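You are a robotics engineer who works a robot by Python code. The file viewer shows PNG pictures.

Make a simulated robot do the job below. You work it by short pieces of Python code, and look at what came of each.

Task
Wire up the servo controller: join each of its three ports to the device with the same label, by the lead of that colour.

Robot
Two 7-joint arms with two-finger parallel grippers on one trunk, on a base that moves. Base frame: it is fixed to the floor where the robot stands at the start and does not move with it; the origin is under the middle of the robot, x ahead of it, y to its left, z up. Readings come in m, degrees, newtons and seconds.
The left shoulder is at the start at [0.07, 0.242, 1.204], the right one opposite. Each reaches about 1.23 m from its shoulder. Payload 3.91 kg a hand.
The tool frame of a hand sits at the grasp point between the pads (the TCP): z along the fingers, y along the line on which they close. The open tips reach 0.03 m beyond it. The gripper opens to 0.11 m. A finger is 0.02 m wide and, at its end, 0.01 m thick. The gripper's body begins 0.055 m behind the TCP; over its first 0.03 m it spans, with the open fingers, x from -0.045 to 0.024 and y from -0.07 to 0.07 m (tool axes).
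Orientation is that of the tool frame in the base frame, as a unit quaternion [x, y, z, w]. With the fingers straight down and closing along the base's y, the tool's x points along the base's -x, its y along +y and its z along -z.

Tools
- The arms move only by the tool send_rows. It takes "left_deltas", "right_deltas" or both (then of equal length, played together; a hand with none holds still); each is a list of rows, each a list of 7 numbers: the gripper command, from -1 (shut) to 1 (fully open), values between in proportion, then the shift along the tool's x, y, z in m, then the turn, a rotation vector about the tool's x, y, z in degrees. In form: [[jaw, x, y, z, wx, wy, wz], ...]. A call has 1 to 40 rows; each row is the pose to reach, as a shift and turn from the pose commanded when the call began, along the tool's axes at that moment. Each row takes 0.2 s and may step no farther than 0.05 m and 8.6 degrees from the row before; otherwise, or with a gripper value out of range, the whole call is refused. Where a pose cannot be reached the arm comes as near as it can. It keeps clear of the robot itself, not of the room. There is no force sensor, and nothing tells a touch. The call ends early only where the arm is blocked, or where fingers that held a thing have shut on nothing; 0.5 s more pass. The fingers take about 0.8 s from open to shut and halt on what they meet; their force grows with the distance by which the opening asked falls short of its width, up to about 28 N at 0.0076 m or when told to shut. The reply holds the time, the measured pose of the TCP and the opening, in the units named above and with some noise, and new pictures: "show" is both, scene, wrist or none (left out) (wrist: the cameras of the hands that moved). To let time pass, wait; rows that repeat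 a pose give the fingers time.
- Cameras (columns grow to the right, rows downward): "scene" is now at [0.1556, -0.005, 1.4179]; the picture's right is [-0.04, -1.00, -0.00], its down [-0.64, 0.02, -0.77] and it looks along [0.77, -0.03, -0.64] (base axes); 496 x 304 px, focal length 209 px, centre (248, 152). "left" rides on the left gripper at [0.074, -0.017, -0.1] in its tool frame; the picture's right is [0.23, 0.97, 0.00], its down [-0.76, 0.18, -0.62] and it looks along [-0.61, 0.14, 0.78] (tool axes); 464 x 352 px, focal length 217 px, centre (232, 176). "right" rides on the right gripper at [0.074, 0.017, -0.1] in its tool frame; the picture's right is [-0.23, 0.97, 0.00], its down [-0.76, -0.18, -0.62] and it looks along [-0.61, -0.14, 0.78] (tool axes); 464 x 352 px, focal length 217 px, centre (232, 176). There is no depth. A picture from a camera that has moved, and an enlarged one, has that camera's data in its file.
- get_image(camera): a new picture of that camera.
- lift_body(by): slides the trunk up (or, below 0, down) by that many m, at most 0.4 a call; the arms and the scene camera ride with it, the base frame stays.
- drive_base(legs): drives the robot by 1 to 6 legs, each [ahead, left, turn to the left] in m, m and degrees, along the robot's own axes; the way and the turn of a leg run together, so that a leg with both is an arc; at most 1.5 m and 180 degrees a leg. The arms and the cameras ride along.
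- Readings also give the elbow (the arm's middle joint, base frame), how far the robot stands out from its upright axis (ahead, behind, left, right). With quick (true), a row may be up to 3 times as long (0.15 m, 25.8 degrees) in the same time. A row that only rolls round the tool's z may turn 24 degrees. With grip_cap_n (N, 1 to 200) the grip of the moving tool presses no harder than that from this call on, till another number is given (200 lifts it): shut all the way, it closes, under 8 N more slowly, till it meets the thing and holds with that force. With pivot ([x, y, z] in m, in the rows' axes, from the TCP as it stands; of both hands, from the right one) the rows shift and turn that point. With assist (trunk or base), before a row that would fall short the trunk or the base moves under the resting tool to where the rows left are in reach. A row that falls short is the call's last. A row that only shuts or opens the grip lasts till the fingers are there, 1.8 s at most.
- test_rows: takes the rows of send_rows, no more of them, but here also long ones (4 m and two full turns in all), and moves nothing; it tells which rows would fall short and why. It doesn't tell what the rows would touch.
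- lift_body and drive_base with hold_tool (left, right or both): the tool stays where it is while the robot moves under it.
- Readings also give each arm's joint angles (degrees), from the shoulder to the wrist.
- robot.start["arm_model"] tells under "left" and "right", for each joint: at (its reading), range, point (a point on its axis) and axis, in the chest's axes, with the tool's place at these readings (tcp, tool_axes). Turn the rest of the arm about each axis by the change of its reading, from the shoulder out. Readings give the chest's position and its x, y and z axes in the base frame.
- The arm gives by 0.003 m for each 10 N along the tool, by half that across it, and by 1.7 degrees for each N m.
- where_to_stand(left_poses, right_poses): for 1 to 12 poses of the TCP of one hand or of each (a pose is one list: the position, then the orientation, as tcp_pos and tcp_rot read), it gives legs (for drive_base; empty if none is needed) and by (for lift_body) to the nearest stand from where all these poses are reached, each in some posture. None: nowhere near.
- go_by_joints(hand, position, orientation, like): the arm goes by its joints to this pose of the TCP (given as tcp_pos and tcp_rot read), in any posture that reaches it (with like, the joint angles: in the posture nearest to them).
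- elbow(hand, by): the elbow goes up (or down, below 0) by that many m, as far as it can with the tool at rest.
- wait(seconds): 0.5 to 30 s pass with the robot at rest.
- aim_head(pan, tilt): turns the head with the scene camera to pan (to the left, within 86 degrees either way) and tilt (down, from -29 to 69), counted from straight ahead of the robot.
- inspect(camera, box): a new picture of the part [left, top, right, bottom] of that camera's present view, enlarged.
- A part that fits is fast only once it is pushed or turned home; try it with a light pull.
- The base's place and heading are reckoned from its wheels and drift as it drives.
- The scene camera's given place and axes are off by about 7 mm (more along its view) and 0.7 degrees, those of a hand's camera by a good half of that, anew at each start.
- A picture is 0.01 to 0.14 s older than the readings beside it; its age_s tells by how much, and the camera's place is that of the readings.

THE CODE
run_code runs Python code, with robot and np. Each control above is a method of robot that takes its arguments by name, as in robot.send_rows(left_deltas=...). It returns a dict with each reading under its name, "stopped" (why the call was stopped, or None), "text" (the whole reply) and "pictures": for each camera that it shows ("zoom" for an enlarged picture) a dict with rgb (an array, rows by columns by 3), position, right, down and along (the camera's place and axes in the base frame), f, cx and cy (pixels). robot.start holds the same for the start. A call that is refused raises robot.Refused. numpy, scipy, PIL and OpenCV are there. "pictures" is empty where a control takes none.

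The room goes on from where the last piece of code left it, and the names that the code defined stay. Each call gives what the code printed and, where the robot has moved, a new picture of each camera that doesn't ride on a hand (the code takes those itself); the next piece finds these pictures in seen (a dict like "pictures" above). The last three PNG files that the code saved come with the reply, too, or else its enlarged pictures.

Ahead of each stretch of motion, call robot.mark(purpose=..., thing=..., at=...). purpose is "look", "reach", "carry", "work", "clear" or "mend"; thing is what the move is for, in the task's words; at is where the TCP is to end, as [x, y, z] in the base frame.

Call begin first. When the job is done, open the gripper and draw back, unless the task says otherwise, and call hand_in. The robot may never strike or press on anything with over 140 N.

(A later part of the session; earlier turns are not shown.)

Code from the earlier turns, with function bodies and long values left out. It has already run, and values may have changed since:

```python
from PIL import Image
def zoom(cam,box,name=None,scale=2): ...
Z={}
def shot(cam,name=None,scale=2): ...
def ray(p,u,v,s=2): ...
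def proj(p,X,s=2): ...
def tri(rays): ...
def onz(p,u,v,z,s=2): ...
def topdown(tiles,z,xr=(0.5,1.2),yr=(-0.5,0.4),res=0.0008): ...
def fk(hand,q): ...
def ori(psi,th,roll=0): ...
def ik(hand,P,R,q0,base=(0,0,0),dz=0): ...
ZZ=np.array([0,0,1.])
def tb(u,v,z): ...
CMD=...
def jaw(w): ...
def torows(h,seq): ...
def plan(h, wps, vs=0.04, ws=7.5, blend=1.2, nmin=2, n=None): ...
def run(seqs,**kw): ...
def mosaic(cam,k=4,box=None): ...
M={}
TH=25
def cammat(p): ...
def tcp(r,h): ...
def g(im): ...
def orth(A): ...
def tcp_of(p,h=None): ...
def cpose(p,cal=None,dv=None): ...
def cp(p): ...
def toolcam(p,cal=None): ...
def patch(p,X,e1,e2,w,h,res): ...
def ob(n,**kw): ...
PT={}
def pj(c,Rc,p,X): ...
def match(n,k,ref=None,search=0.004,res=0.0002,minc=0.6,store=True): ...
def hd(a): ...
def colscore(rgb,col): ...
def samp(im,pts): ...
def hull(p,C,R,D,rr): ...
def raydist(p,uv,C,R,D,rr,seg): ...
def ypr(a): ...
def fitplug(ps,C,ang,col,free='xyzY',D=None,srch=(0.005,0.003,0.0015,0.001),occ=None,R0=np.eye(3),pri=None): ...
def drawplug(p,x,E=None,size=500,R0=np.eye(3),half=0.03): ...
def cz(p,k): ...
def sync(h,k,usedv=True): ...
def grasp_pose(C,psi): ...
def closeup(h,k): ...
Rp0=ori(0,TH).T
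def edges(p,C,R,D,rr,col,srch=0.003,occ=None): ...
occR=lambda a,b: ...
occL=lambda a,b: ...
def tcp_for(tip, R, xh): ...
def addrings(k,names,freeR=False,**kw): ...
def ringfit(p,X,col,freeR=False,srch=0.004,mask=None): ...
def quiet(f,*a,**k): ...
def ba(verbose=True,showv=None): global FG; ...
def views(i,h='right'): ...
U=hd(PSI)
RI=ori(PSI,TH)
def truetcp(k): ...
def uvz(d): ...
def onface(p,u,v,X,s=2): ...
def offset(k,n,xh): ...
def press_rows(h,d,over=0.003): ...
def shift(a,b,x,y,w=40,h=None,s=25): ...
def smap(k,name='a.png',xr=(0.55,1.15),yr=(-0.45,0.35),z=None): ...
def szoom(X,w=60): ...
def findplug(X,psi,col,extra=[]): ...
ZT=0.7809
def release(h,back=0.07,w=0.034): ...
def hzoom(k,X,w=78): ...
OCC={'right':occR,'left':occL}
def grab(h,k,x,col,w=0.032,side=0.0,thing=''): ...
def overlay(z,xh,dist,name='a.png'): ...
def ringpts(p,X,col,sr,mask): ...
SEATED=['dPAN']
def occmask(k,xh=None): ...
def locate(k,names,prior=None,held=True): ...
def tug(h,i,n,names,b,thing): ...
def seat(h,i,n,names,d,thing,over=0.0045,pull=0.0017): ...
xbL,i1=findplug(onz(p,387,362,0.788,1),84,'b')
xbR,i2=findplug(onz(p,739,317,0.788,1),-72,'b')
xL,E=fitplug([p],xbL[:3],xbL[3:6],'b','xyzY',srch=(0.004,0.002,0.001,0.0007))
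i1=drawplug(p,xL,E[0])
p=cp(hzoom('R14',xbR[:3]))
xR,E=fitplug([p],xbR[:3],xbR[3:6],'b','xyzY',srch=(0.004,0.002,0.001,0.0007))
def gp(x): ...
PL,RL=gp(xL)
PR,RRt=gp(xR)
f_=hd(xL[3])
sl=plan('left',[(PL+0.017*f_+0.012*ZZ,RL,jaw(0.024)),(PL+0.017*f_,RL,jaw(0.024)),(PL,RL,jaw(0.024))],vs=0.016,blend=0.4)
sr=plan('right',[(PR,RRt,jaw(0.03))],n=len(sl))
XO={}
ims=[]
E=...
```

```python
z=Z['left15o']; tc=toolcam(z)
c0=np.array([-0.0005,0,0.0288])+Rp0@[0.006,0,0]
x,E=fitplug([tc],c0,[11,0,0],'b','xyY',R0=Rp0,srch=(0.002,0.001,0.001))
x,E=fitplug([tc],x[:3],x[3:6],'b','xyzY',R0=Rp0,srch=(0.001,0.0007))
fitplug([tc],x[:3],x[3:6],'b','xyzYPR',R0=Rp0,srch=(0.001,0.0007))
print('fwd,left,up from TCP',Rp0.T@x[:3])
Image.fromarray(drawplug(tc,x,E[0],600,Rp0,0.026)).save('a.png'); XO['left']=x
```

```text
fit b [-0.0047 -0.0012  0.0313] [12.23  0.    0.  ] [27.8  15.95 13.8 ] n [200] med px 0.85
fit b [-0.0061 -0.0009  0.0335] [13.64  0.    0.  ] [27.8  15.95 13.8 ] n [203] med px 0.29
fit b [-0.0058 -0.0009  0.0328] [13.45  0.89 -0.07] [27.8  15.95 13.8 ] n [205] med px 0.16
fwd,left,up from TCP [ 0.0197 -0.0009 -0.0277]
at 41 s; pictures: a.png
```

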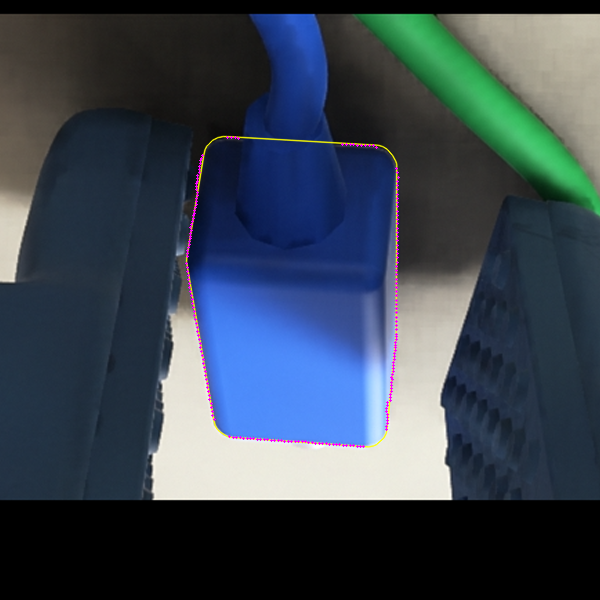

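```python
P,R,j=CMD['left']; C=P+0.0195*hd(xL[3])-0.0009*hd(xL[3]+90); psiL=xL[3]+8
P2=C-0.013*hd(psiL); R2=ori(psiL,TH)
Pr,Rr,jr=CMD['right']; Pr=Pr+Rr[:,1]*XO['right'][1]
r=run({'left':[((P+P2)/2,ori(xL[3]+4,TH),j),(P2,R2,j),(P2,R2,jaw(0.02)),(P2,R2,-1)],'right':[(Pr,Rr,jr),(Pr,Rr,jaw(0.025)),(Pr,Rr,jaw(0.02)),(Pr,Rr,-1)]})
XH={}; ims=[]
for h in('left','right'):
    z=closeup(h,'x'); Z[h+'15c']=z
    c0=XO['right'][:3]*[1,0,1]
    x,E=fitplug([toolcam(z)],c0,[0,0,0],'b','x',R0=Rp0,srch=(0.0012,0.001),occ=OCC[h])
    XH[h],E=fitplug([toolcam(z)],x[:3],[0,0,0],'b','xyzY',R0=Rp0,srch=(0.0007,0.0005),occ=OCC[h]); ims.append(drawplug(toolcam(z),XH[h],E[0],600,Rp0,0.026))
    fitplug([toolcam(z)],XH[h][:3],[0,0,0],'b','xyzYP',R0=Rp0,srch=(0.0005,),occ=OCC[h])
views(16,'left'); Image.fromarray(np.hstack(ims)).save('c.png')
```

```text
left rows 4 t 43.0 pos [0.7711 0.0158 0.8147] err mm [ 0.2314 -2.0729  1.4758] deg [ 0.54  0.12 -0.17] w 0.0152 q [86.6, 18.6, -108.4, 92.1, -103.7, 94.4, -20.5]
right rows 4 t 43.0 pos [ 0.8151 -0.3486  0.8132] err mm [-1.1985  2.1783 -0.3137] deg [ 0.12  0.3  -0.19] w 0.0152 q [75.8, 47.6, -92.8, 95.9, -120.5, 94.0, -49.4]
fit b [-0.     -0.      0.0282] [0. 0. 0.] [27.8  15.95 13.8 ] n [120] med px 5.45
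fit b [-0.0024  0.0001  0.0318] [0.32 0.   0.  ] [27.8  15.95 13.8 ] n [124] med px 0.33
fit b [-0.0021  0.      0.0313] [0.39 0.29 0.  ] [27.8  15.95 13.8 ] n [126] med px 0.4
fit b [-0.0008 -0.      0.0282] [0. 0. 0.] [27.8  15.95 13.8 ] n [127] med px 0.86
fit b [-0.0005  0.0002  0.0277] [-0.63  0.    0.  ] [27.8  15.95 13.8 ] n [127] med px 0.21
fit b [-0.0016 -0.0002  0.0296] [-0.41 -1.54  0.  ] [27.8  15.95 13.8 ] n [129] med px 0.23
at 43 s; pictures: scene, a.png, b.png, c.png
```

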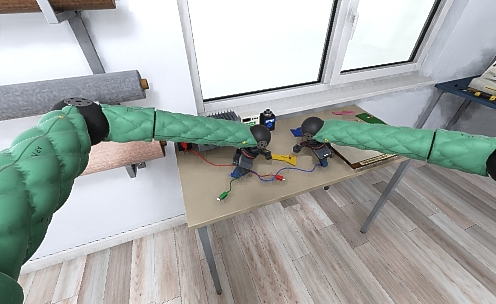

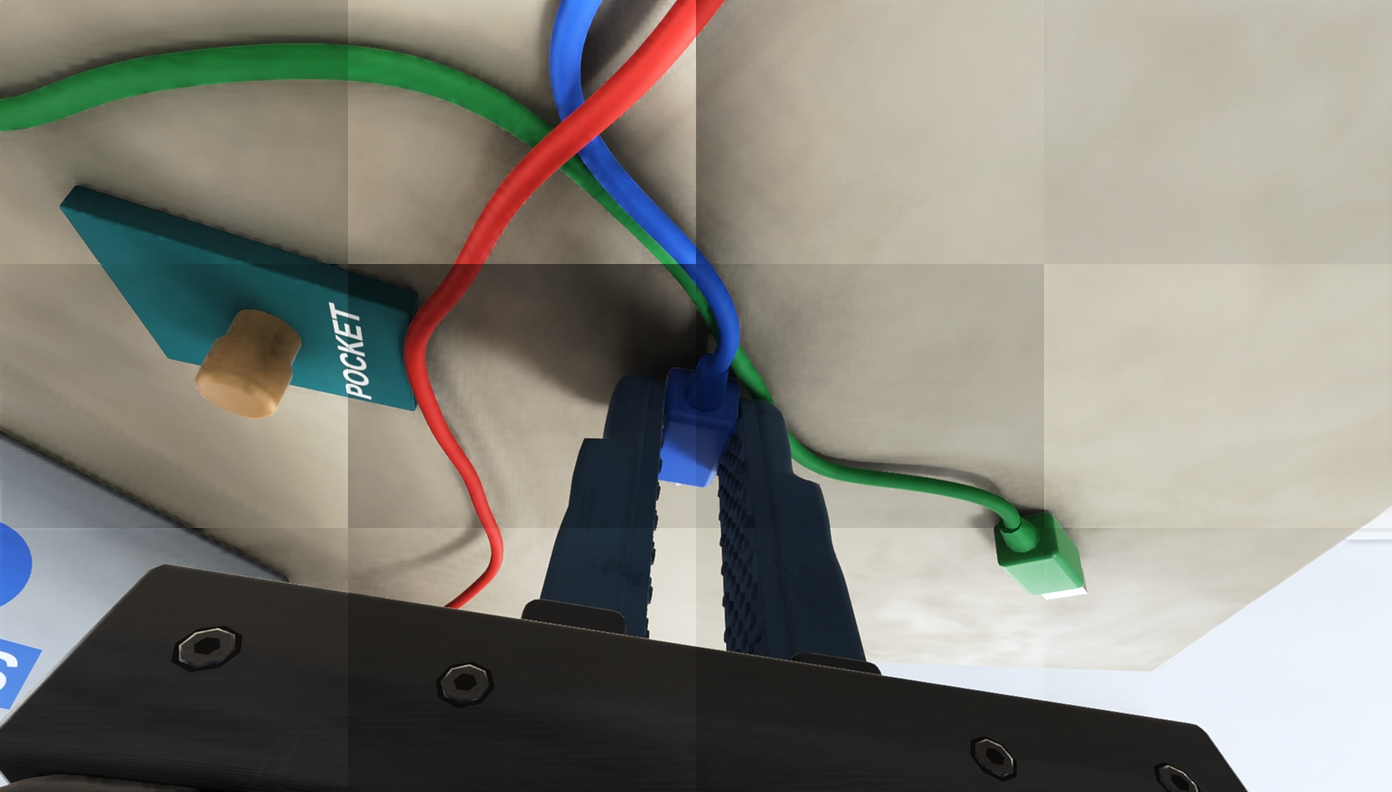

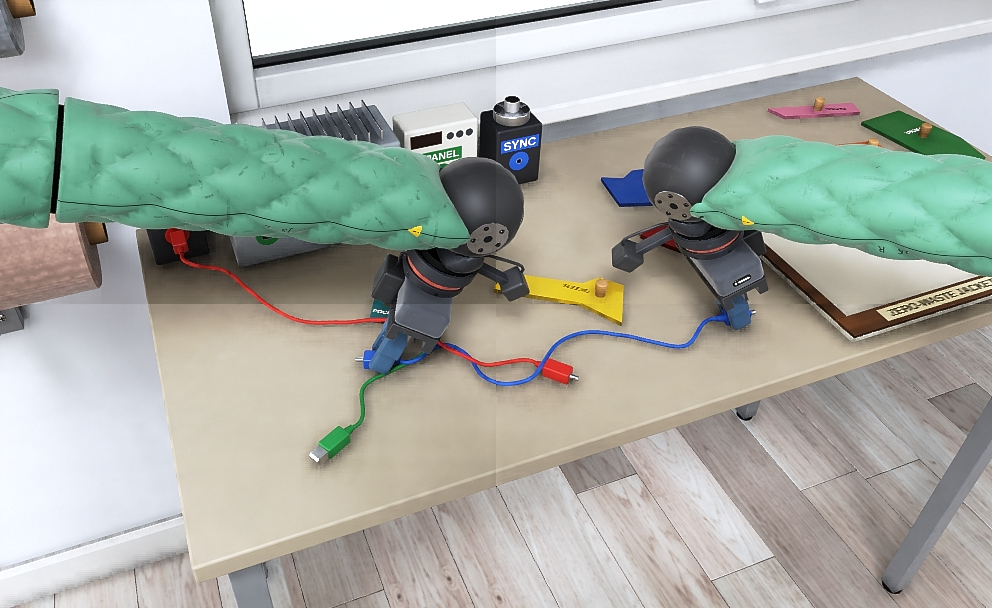

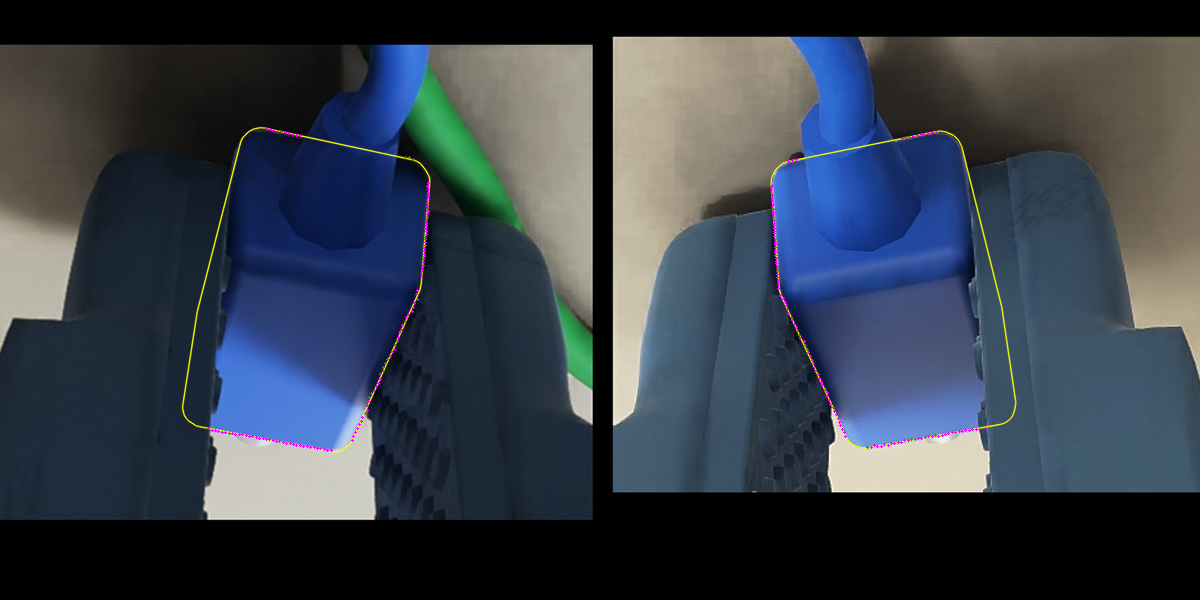

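```python
XH['left'][:6]=[-0.0022,0,0.0314,0.3,0.5,0]; XH['right'][:6]=[-0.0008,0,0.0281,-0.3,0,0]
Pl,Rl,_=CMD['left']; Pr,Rr,_=CMD['right']
robot.mark(purpose='carry',thing='blue lead to the SYNC port and the SYNC device',at=tcp_for(PT['cSYN'],RI,XH['left']).tolist())
sl=plan('left',[(Pl+0.018*ZZ-0.004*U,Rl,-1),(np.array([0.725,0.012,0.85]),ori(66,TH),-1),(np.array([0.76,0.025,0.92]),ori(42,TH),-1)],vs=0.025,blend=0.7,n=10)
sr=plan('right',[(Pr+0.02*ZZ,ori(-75,TH),-1),(np.array([0.81,-0.335,0.865]),ori(-52,TH),-1),(np.array([0.875,-0.28,0.92]),ori(-20,TH),-1)],vs=0.025,blend=0.7,n=10)
r=run({'left':sl,'right':sr})
views(17,'left')
```

```text
left rows 10 t 45.5 pos [0.7599 0.024  0.9183] err mm [-0.1 -1.  -1.7] deg [ 0.57 -0.03  0.01] w 0.0151 q [96.3, 24.5, -109.0, 106.4, -110.5, 87.4, -53.4]
right rows 10 t 45.5 pos [ 0.8767 -0.2787  0.9197] err mm [ 1.7  1.3 -0.3] deg [ 0.19 -0.   -0.  ] w 0.0152 q [84.9, 48.0, -94.0, 100.0, -119.7, 75.8, -102.9]
at 46 s; pictures: scene, a.png, b.png
```

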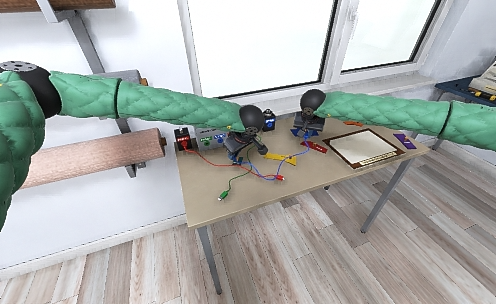

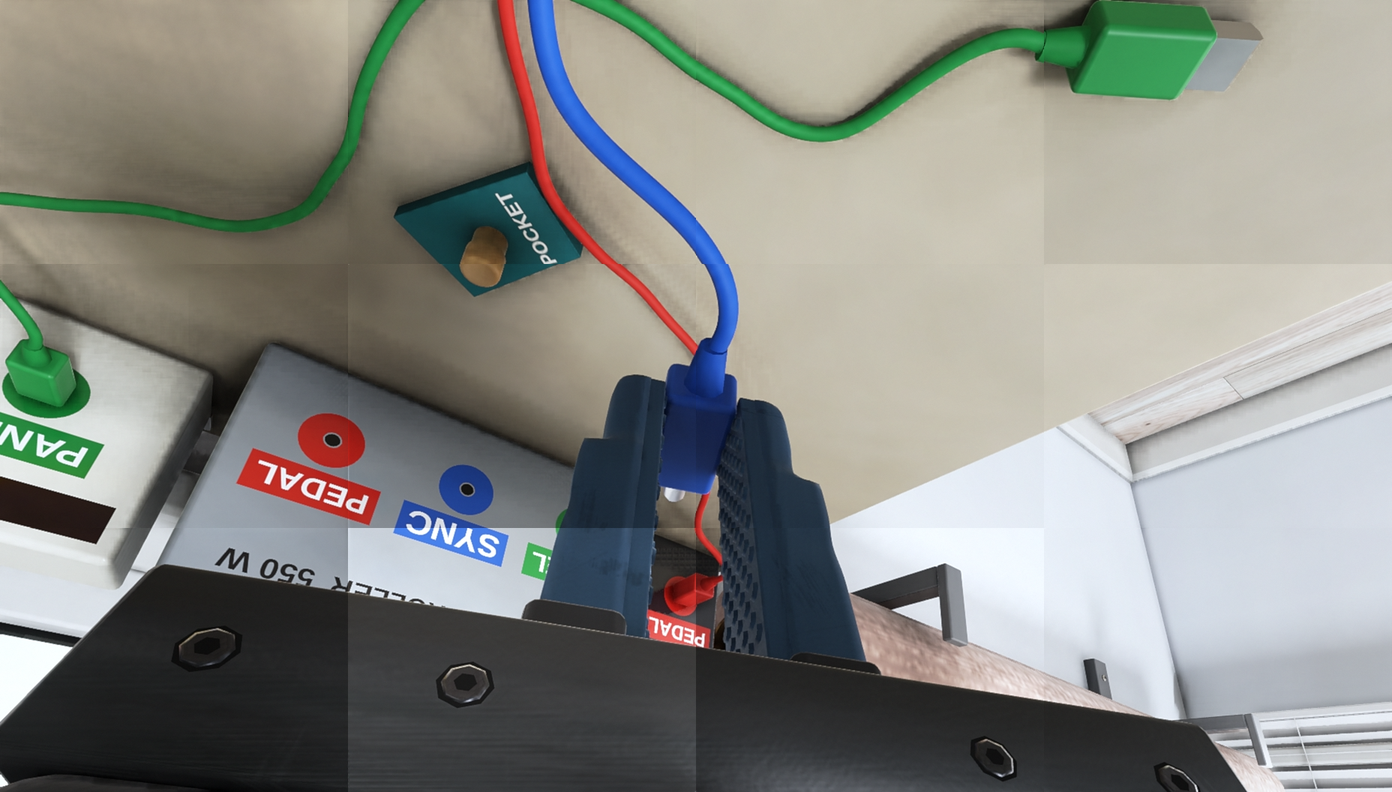

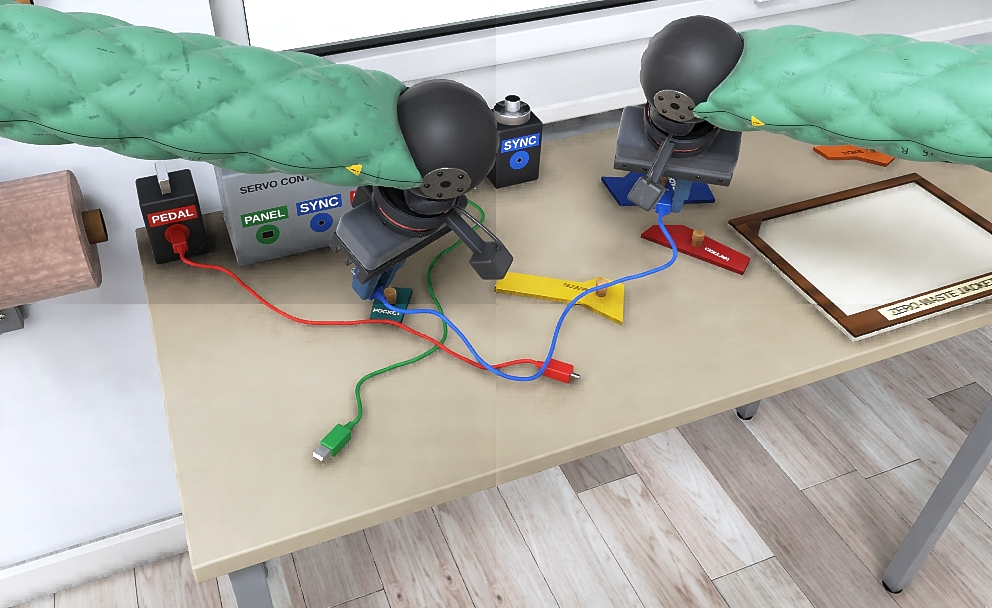

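```python
ims=[]
for h in('left','right'):
    z=closeup(h,'x'); Z[h+'17']=z
    ims.append(np.vstack([Z[h+'15c']['rgb'],z['rgb']]))
Image.fromarray(np.hstack(ims)).resize((1392,1056),Image.LANCZOS).save('a.png')
M['R17']=mosaic('right',4,[0,0,464,260]); Image.fromarray(M['R17']['rgb']).resize((1392,792),Image.LANCZOS).save('b.png')
Z['s17']=szoom(CMD['left'][0]-0.02*ZZ,50); Image.fromarray(Z['s17']['rgb']).resize((992,608),Image.LANCZOS).save('c.png')
```

```text
at 46 s; pictures: a.png, b.png, c.png
```

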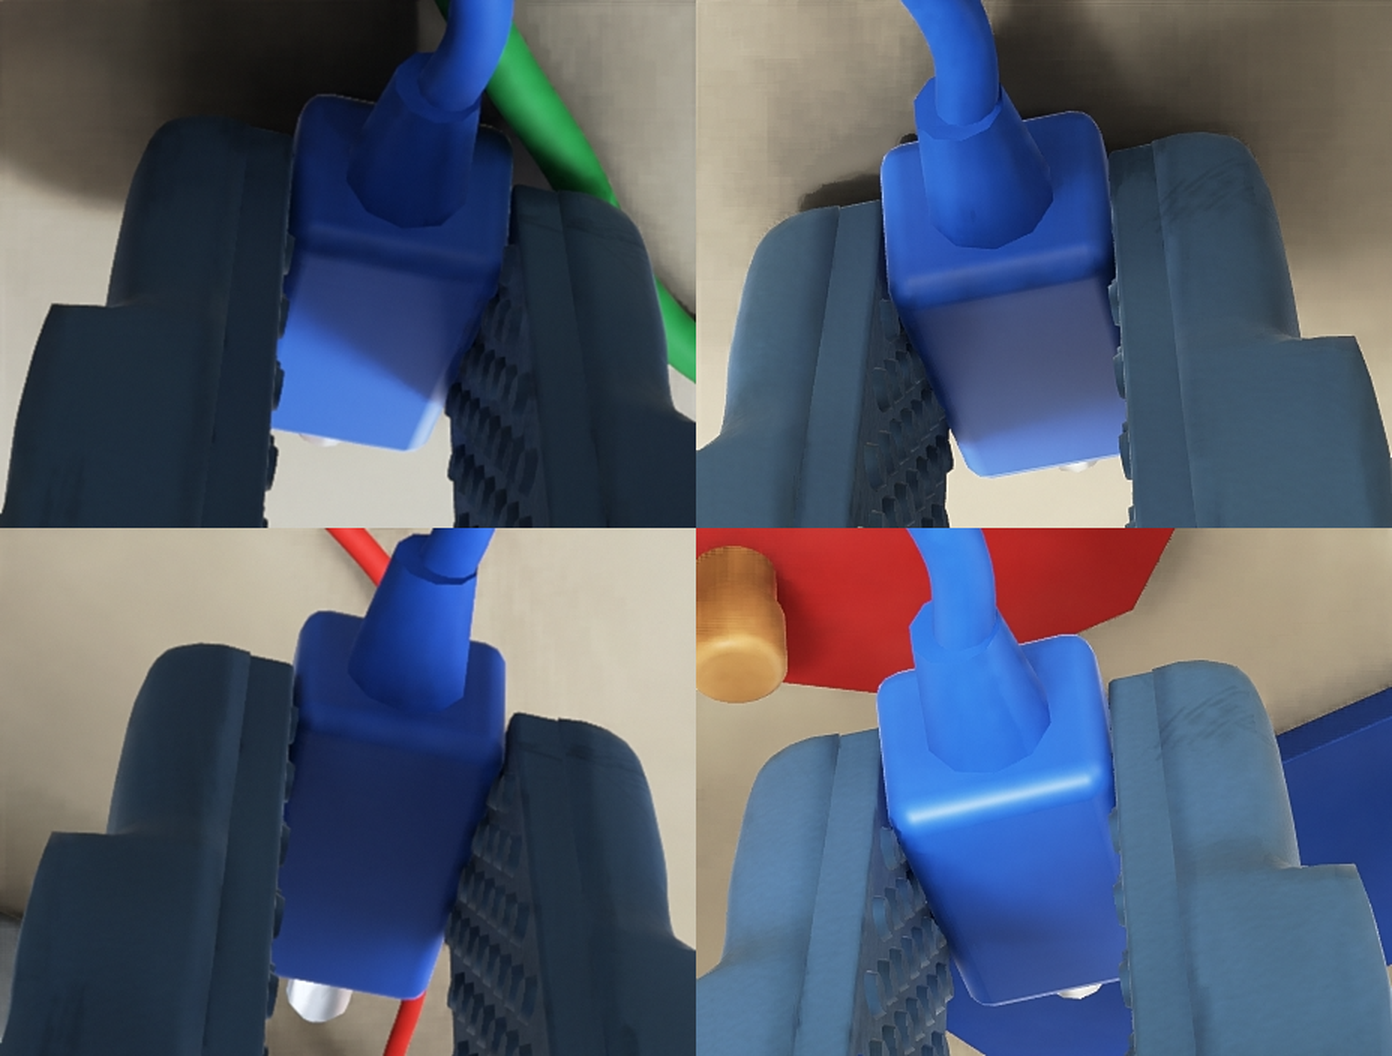

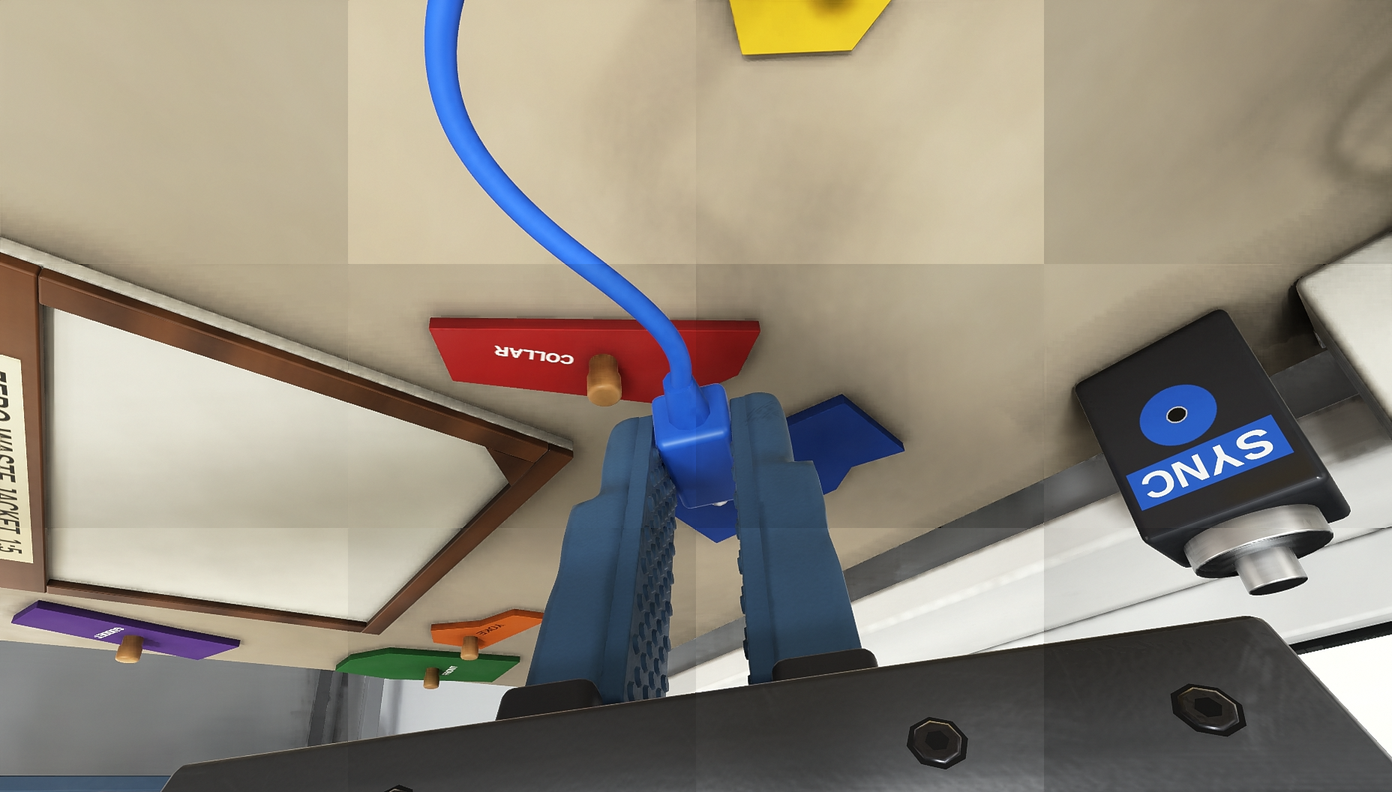

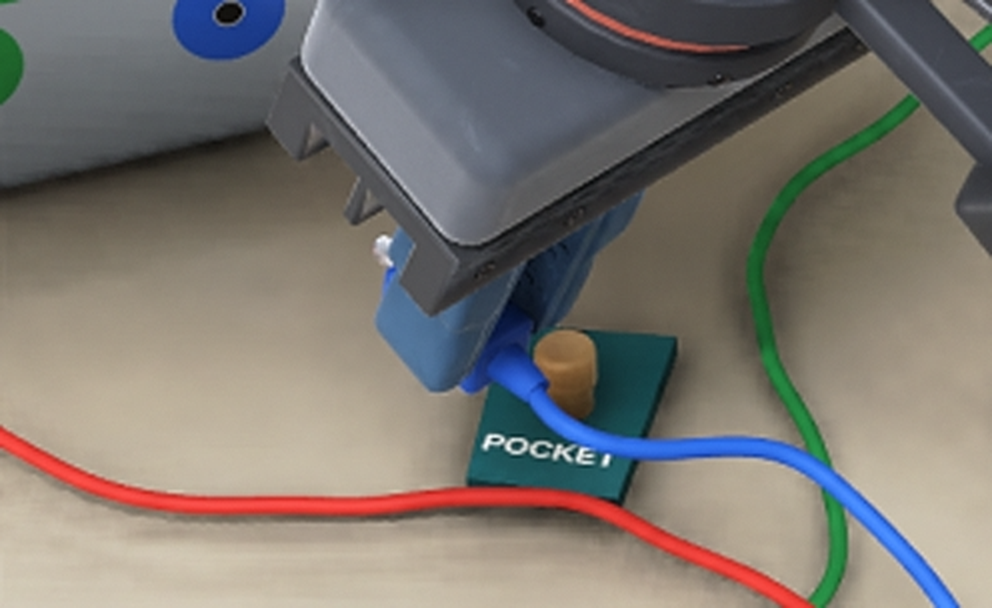

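```python
tc=toolcam(Z['left17'])
best=None
for p0 in(-8,-12,-16):
    x,E=fitplug([tc],[-0.0035,0,0.033],[0,p0,0],'b','xz',R0=Rp0,srch=(0.0012,0.001),occ=occL)
    x,E=fitplug([tc],x[:3],x[3:6],'b','xzP',R0=Rp0,srch=(0.0007,0.0005),occ=occL)
Image.fromarray(drawplug(tc,x,E[0],700,Rp0,0.024)).save('a.png'); x17=x
print([ (x[:3]+Rp0@ypr(x[3:6])@np.array([a,0,0.007])).round(4) for a in(-0.014,0,0.014)])
x0=XH['left']; print([ (x0[:3]+Rp0@ypr(x0[3:6])@np.array([a,0,0.007])).round(4) for a in(-0.014,0,0.014)])
smap('S17b','b.png')
```

```text
fit b [-0.0038  0.      0.0328] [ 0. -8.  0.] [27.8  15.95 13.8 ] n [118] med px 0.84
fit b [-0.0038  0.      0.0339] [  0.   -14.19   0.  ] [27.8  15.95 13.8 ] n [113] med px 0.35
fit b [-0.0037  0.      0.0334] [  0. -12.   0.] [27.8  15.95 13.8 ] n [114] med px 0.61
fit b [-0.0038  0.      0.034 ] [  0.   -15.02   0.  ] [27.8  15.95 13.8 ] n [113] med px 0.34
fit b [-0.0038  0.      0.0341] [  0. -16.   0.] [27.8  15.95 13.8 ] n [109] med px 0.4
fit b [-0.0038  0.      0.034 ] [  0.   -15.07   0.  ] [27.8  15.95 13.8 ] n [113] med px 0.31
[array([0.0088, 0.    , 0.0247]), array([-0.005 ,  0.    ,  0.0271]), array([-0.0188,  0.    ,  0.0295])]
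[array([ 0.0074, -0.0001,  0.0191]), array([-0.0052,  0.    ,  0.0251]), array([-0.0178,  0.0001,  0.0311])]
at 46 s; pictures: a.png, b.png
```

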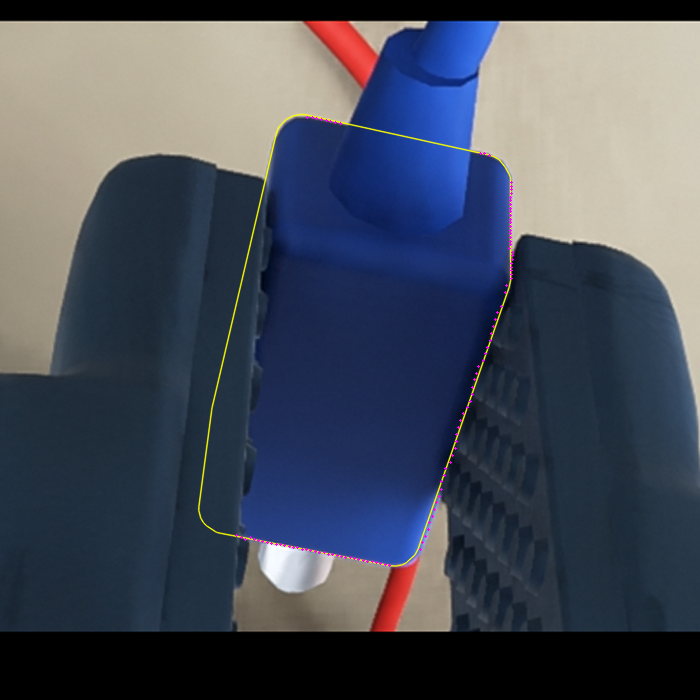

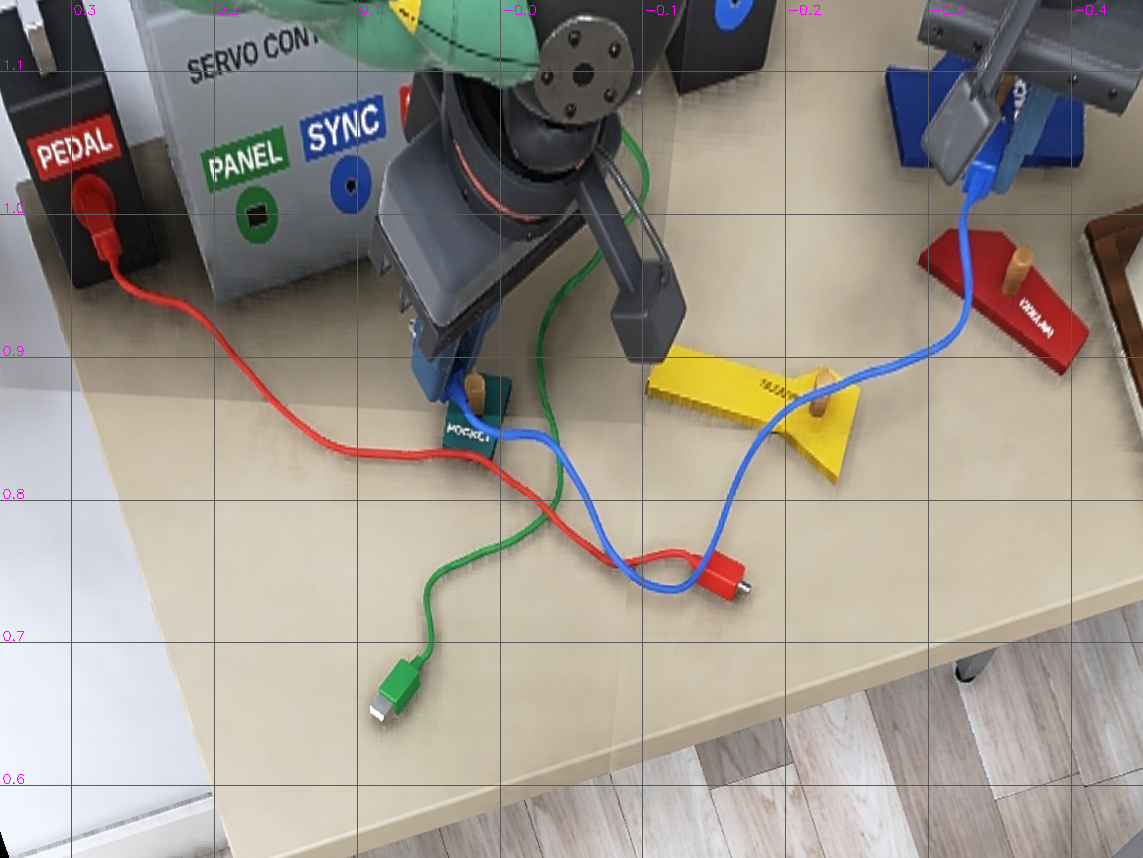

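```python
xh=XH['left']; locate('L17',['cSYN','cPED']); sync('left','L17')
xh=XH['right']; locate('R17',['dSYN']); sync('right','R17')
Rm_=ori(58,TH); Cm=np.array([0.914,0.086,0]); Pm=Cm-0.018*hd(58); Pm[2]=ZT+0.0398
Pe=tcp_for(PT['dSYN']-0.045*U,RI,XH['right'])
robot.mark(purpose='mend',thing='left blue plug, tipped in the fingers: set down to grip anew',at=Pm.tolist())
sl=plan('left',[(np.array([Pm[0]-0.005,Pm[1],0.915]),Rm_,-1),(Pm,Rm_,-1)],vs=0.025,n=12)
sr=plan('right',[(np.array([Pe[0]-0.008,Pe[1]-0.005,0.92]),RI,-1),(Pe,RI,-1)],vs=0.027,n=12)
print(robot.test_rows(left_deltas=torows('left',sl),right_deltas=torows('right',sr))['text'])
r=run({'left':sl,'right':sr})
views(18,'left'); z=closeup('left','x'); Z['left18']=z
Image.fromarray(drawplug(toolcam(z),x17,None,700,Rp0,0.024)).save('c.png')
```

```text
locate L17 [ 0.79 -0.68  1.33] [ 0.007 -0.016 -0.007] {'cSYN': (120, 0.05), 'cPED': (120, 0.028)}
sync left [-0.2  -0.78 -0.27] [0.51 0.04 0.08]
locate R17 [ 1.78  0.42 -1.02] [ 0.    -0.001  0.002] {'dSYN': (120, 0.036)}
sync right [ 3.03  1.73 -0.95] [0.1  0.18 0.01]
every row is in reach
left rows 12 t 48.6 pos [0.904  0.0682 0.8208] err mm [-0.4615 -2.5351  0.1   ] deg [-0.09 -0.26 -0.1 ] w 0.0151 q [88.7, 19.9, -110.3, 81.0, -110.5, 82.1, -55.3]
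right rows 12 t 48.6 pos [ 1.0283 -0.1798  0.8461] err mm [-1.1552 -1.1497  0.4935] deg [-0.18 -0.06 -0.12] w 0.0152 q [80.1, 31.7, -92.4, 71.7, -107.7, 57.0, -152.8]
at 49 s; pictures: scene, a.png, b.png, c.png
```

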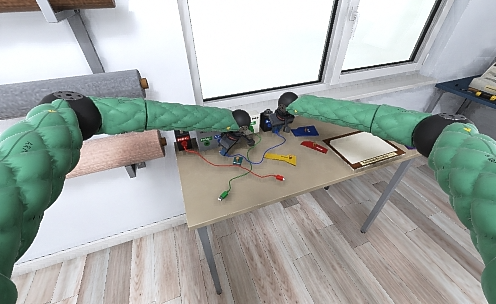

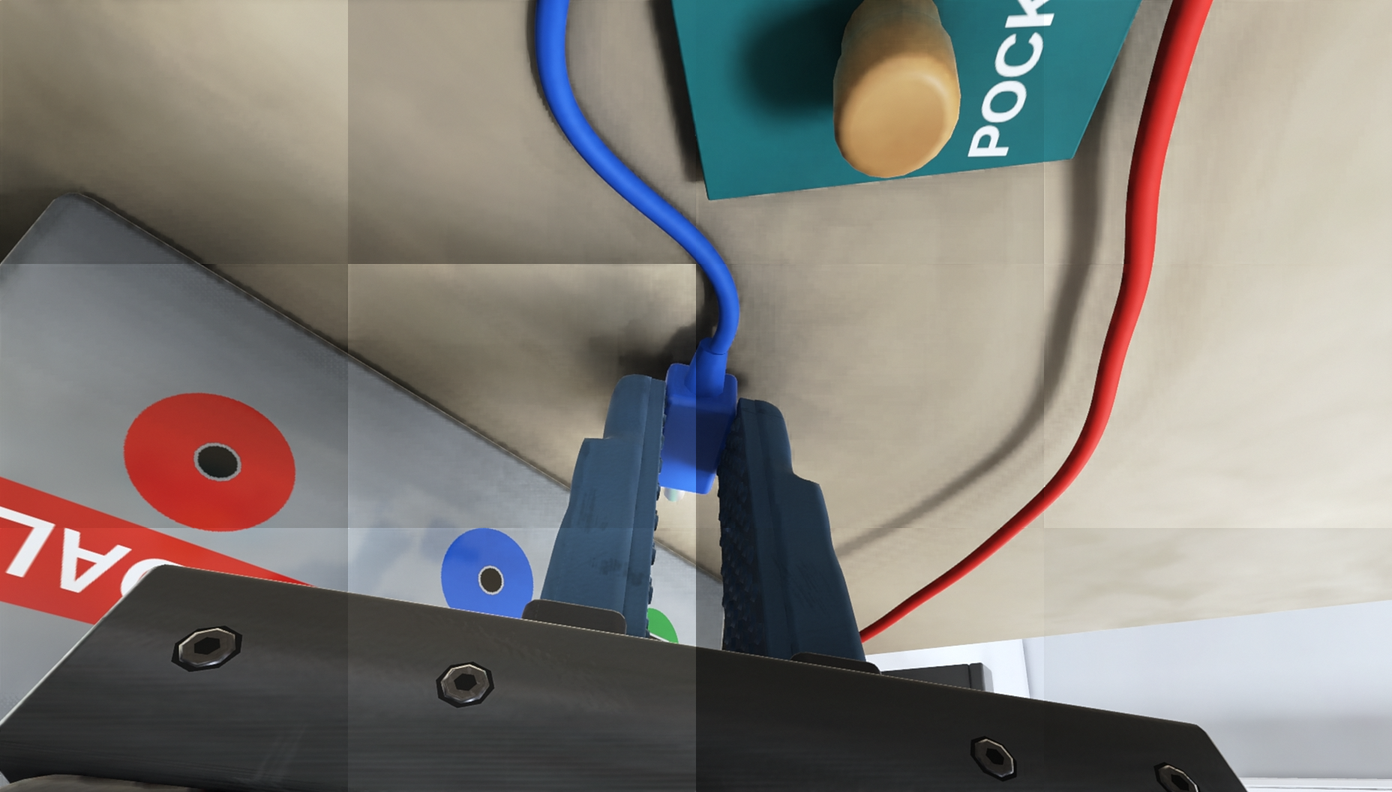

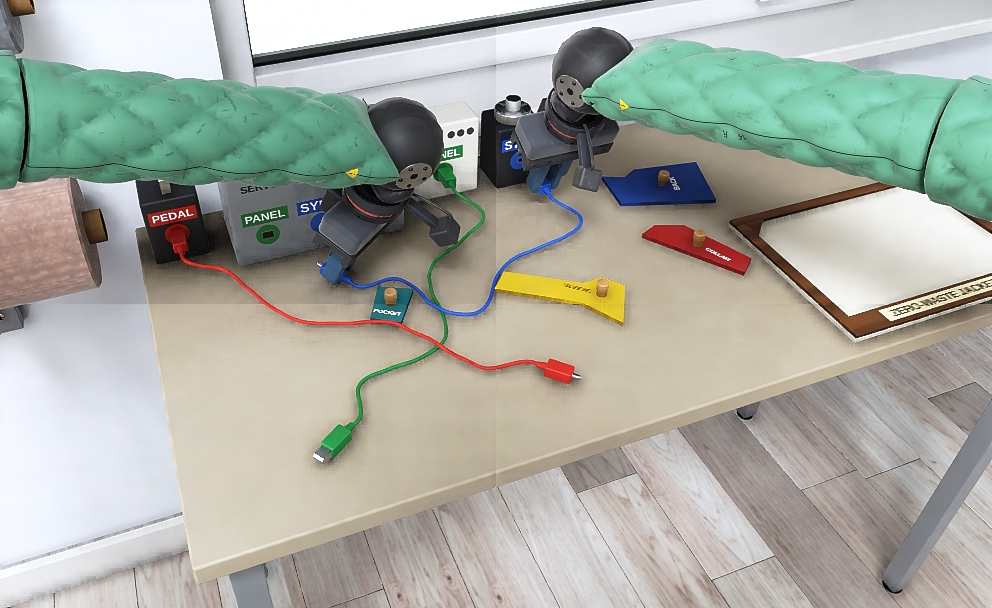

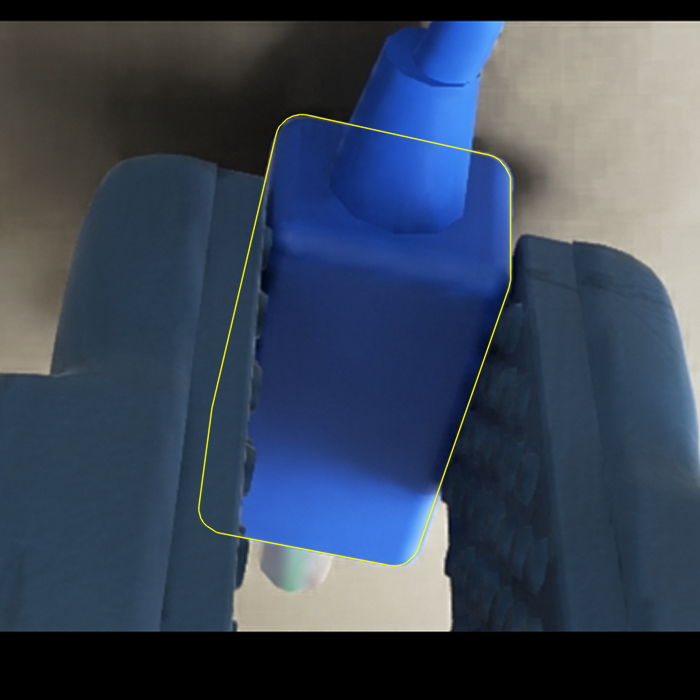

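```python
xh=x17; locate('L18',['cSYN','cPED']); sync('left','L18')
P,R,_=CMD['left']; P2=P+0.0055*hd(58); P2[2]=ZT+0.0322; print(P,P2)
robot.mark(purpose='mend',thing='left blue plug: grip it deeper',at=P2.tolist())
w=jaw(0.0215)
r=run({'left':[(P,R,w),((P+P2)/2,R,w),(P2,R,w)]})
z=closeup('left','x'); Z['left19o']=z; tc=toolcam(z)
x,E=fitplug([tc],[-0.0009,0,0.0283],[0,0,0],'b','xyY',R0=Rp0,srch=(0.003,0.002,0.001))
x,E=fitplug([tc],x[:3],x[3:6],'b','xyzYPR',R0=Rp0,srch=(0.001,0.0007))
Image.fromarray(drawplug(tc,x,E[0],700,Rp0,0.024)).save('c.png'); print(Rp0.T@x[:3])
```

```text
locate L18 [ 0.35 -0.76 -0.08] [ 0.033 -0.002  0.   ] {'cSYN': (91, 0.083), 'cPED': (120, 0.09)}
sync left [ 0.4  -1.07 -0.24] [-0.01 -0.11 -0.12]
[0.9049 0.0697 0.8205] [0.9078 0.0743 0.8131]
left rows 3 t 49.8 pos [0.9073 0.0732 0.8125] err mm [-0.4759 -1.1329 -0.6   ] deg [-0.07  0.1  -0.03] w 0.0217 q [88.2, 19.9, -110.5, 80.4, -110.8, 81.6, -55.7]
fit b [-0.001   0.0005  0.0283] [5.14 0.   0.  ] [27.8  15.95 13.8 ] n [210] med px 0.61
fit b [-0.0005  0.0004  0.0274] [5.1  0.   0.17] [27.8  15.95 13.8 ] n [211] med px 0.38
[ 0.0121  0.0004 -0.0247]
at 50 s; pictures: scene, c.png
```

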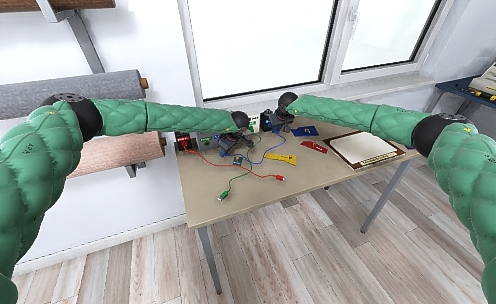

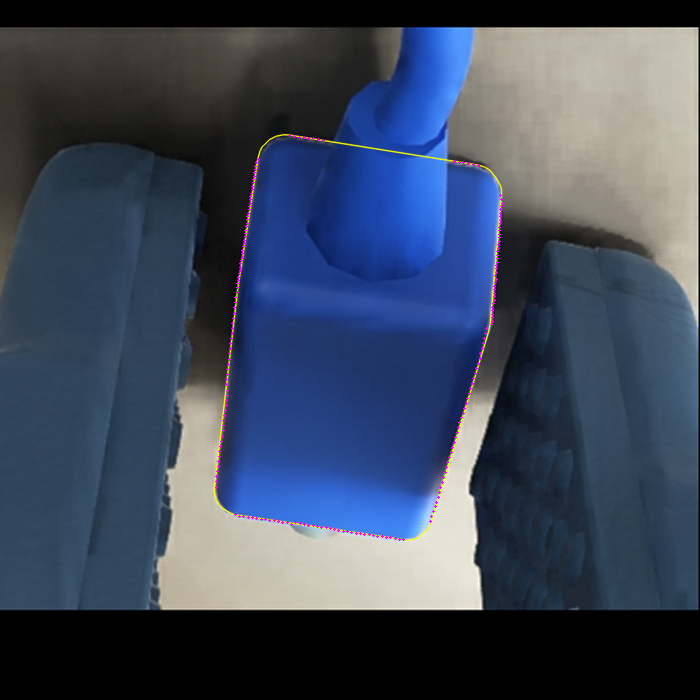

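```python
P,R,_=CMD['left']; P=P+R[:,1]*0.0004
r=run({'left':[(P,R,-1),(P,R,-1)]})
z=closeup('left','x'); Z['left19c']=z
XH['left'],E=fitplug([toolcam(z)],[-0.0005,0,0.0272],[0,0,0],'b','xyY',R0=Rp0,srch=(0.001,0.0007,0.0005),occ=occL)
assert abs(XH['left'][0]+0.0005)<0.0012 and r['left_width']>0.013
M['R19']=mosaic('right',4,[0,0,464,260]); xh=XH['right']; locate('R19',['dSYN','dPAN']); offset('R19','dSYN',xh); sync('right','R19')
Pl=tcp_for(PT['cSYN']-0.016*U,RI,XH['left']); Pr=tcp_for(PT['dSYN']-0.016*U,RI,XH['right'])
robot.mark(purpose='carry',thing='blue lead plugs to the SYNC port and the SYNC device',at=Pl.tolist())
sl=plan('left',[(P+0.028*ZZ+0.006*U,ori(50,TH),-1),(Pl,RI,-1)],vs=0.015,ws=7)
sr=plan('right',[(Pr,RI,-1)],n=len(sl))
r=run({'left':sl,'right':sr})
M['R20']=mosaic('right',4,[0,0,464,260]); views(20,'left')
ims=[]
for h,k,n,names in(('left','L20','cSYN',['cPAN','cSYN','cPED']),('right','R20','dSYN',['dSYN','dPAN'])):
    z=closeup(h,k); XH[h],E=fitplug([toolcam(z)],XH[h][:3],[0,0,0],'b','xyY',R0=Rp0,srch=(0.0007,0.0005),occ=OCC[h]); xh=XH[h]
    locate(k,names); d=offset(k,n,xh); overlay(z,xh,d@U,'c.png'); ims.append(np.array(Image.open('c.png')))
Image.fromarray(np.hstack(ims)).save('c.png')
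```

```text
left rows 2 t 50.5 pos [0.908  0.0722 0.8123] err mm [ 0.5628 -2.3456 -0.7993] deg [-0.01  0.04 -0.19] w 0.0151 q [88.2, 19.9, -110.5, 80.3, -110.7, 81.7, -55.8]
fit b [-0.0001 -0.0003  0.0272] [-0.85  0.    0.  ] [27.8  15.95 13.8 ] n [128] med px 0.3
locate R19 [ 0.33 -0.32  0.15] [-0.023 -0.008  0.007] {'dSYN': (49, 0.028), 'dPAN': (76, 0.097)}
socket-front [46.16  1.45  0.01] plug ypr [17.55  0.06 -0.1 ]
sync right [-0.66 -1.62  0.02] [-0.11  0.03 -0.15]
left rows 8 t 52.6 pos [0.9346 0.0878 0.8447] err mm [ 1.2214  1.7474 -0.3831] deg [-0.08  0.07  0.37] w 0.015 q [91.3, 25.7, -111.3, 85.7, -114.7, 65.7, -91.8]
right rows 8 t 52.6 pos [ 1.0561 -0.1688  0.8444] err mm [-0.9359  0.8888 -1.2065] deg [-0.18 -0.06 -0.12] w 0.0152 q [80.0, 28.2, -91.8, 65.6, -106.1, 56.7, -155.9]
fit b [-0.0001 -0.0003  0.0272] [-0.58  0.    0.  ] [27.8  15.95 13.8 ] n [127] med px 0.22
locate L20 [-0.45 -0.76  0.05] [-0.044 -0.041  0.067] {'cPAN': (120, 0.064), 'cSYN': (24, 0.108), 'cPED': (120, 0.131)}
socket-front [15.85 -1.42 -0.14] plug ypr [17.58  0.   -0.26]
fit b [-0.0007  0.0002  0.0281] [0.24 0.   0.  ] [27.8  15.95 13.8 ] n [130] med px 0.75
locate R20 [ 1.28 -0.02  0.8 ] [-0.015 -0.009  0.003] {'dSYN': (13, 0.07), 'dPAN': (76, 0.088)}
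socket-front [16.21 -1.43  0.58] plug ypr [18.14  0.1  -0.15]
at 53 s; pictures: scene, a.png, b.png, c.png
```

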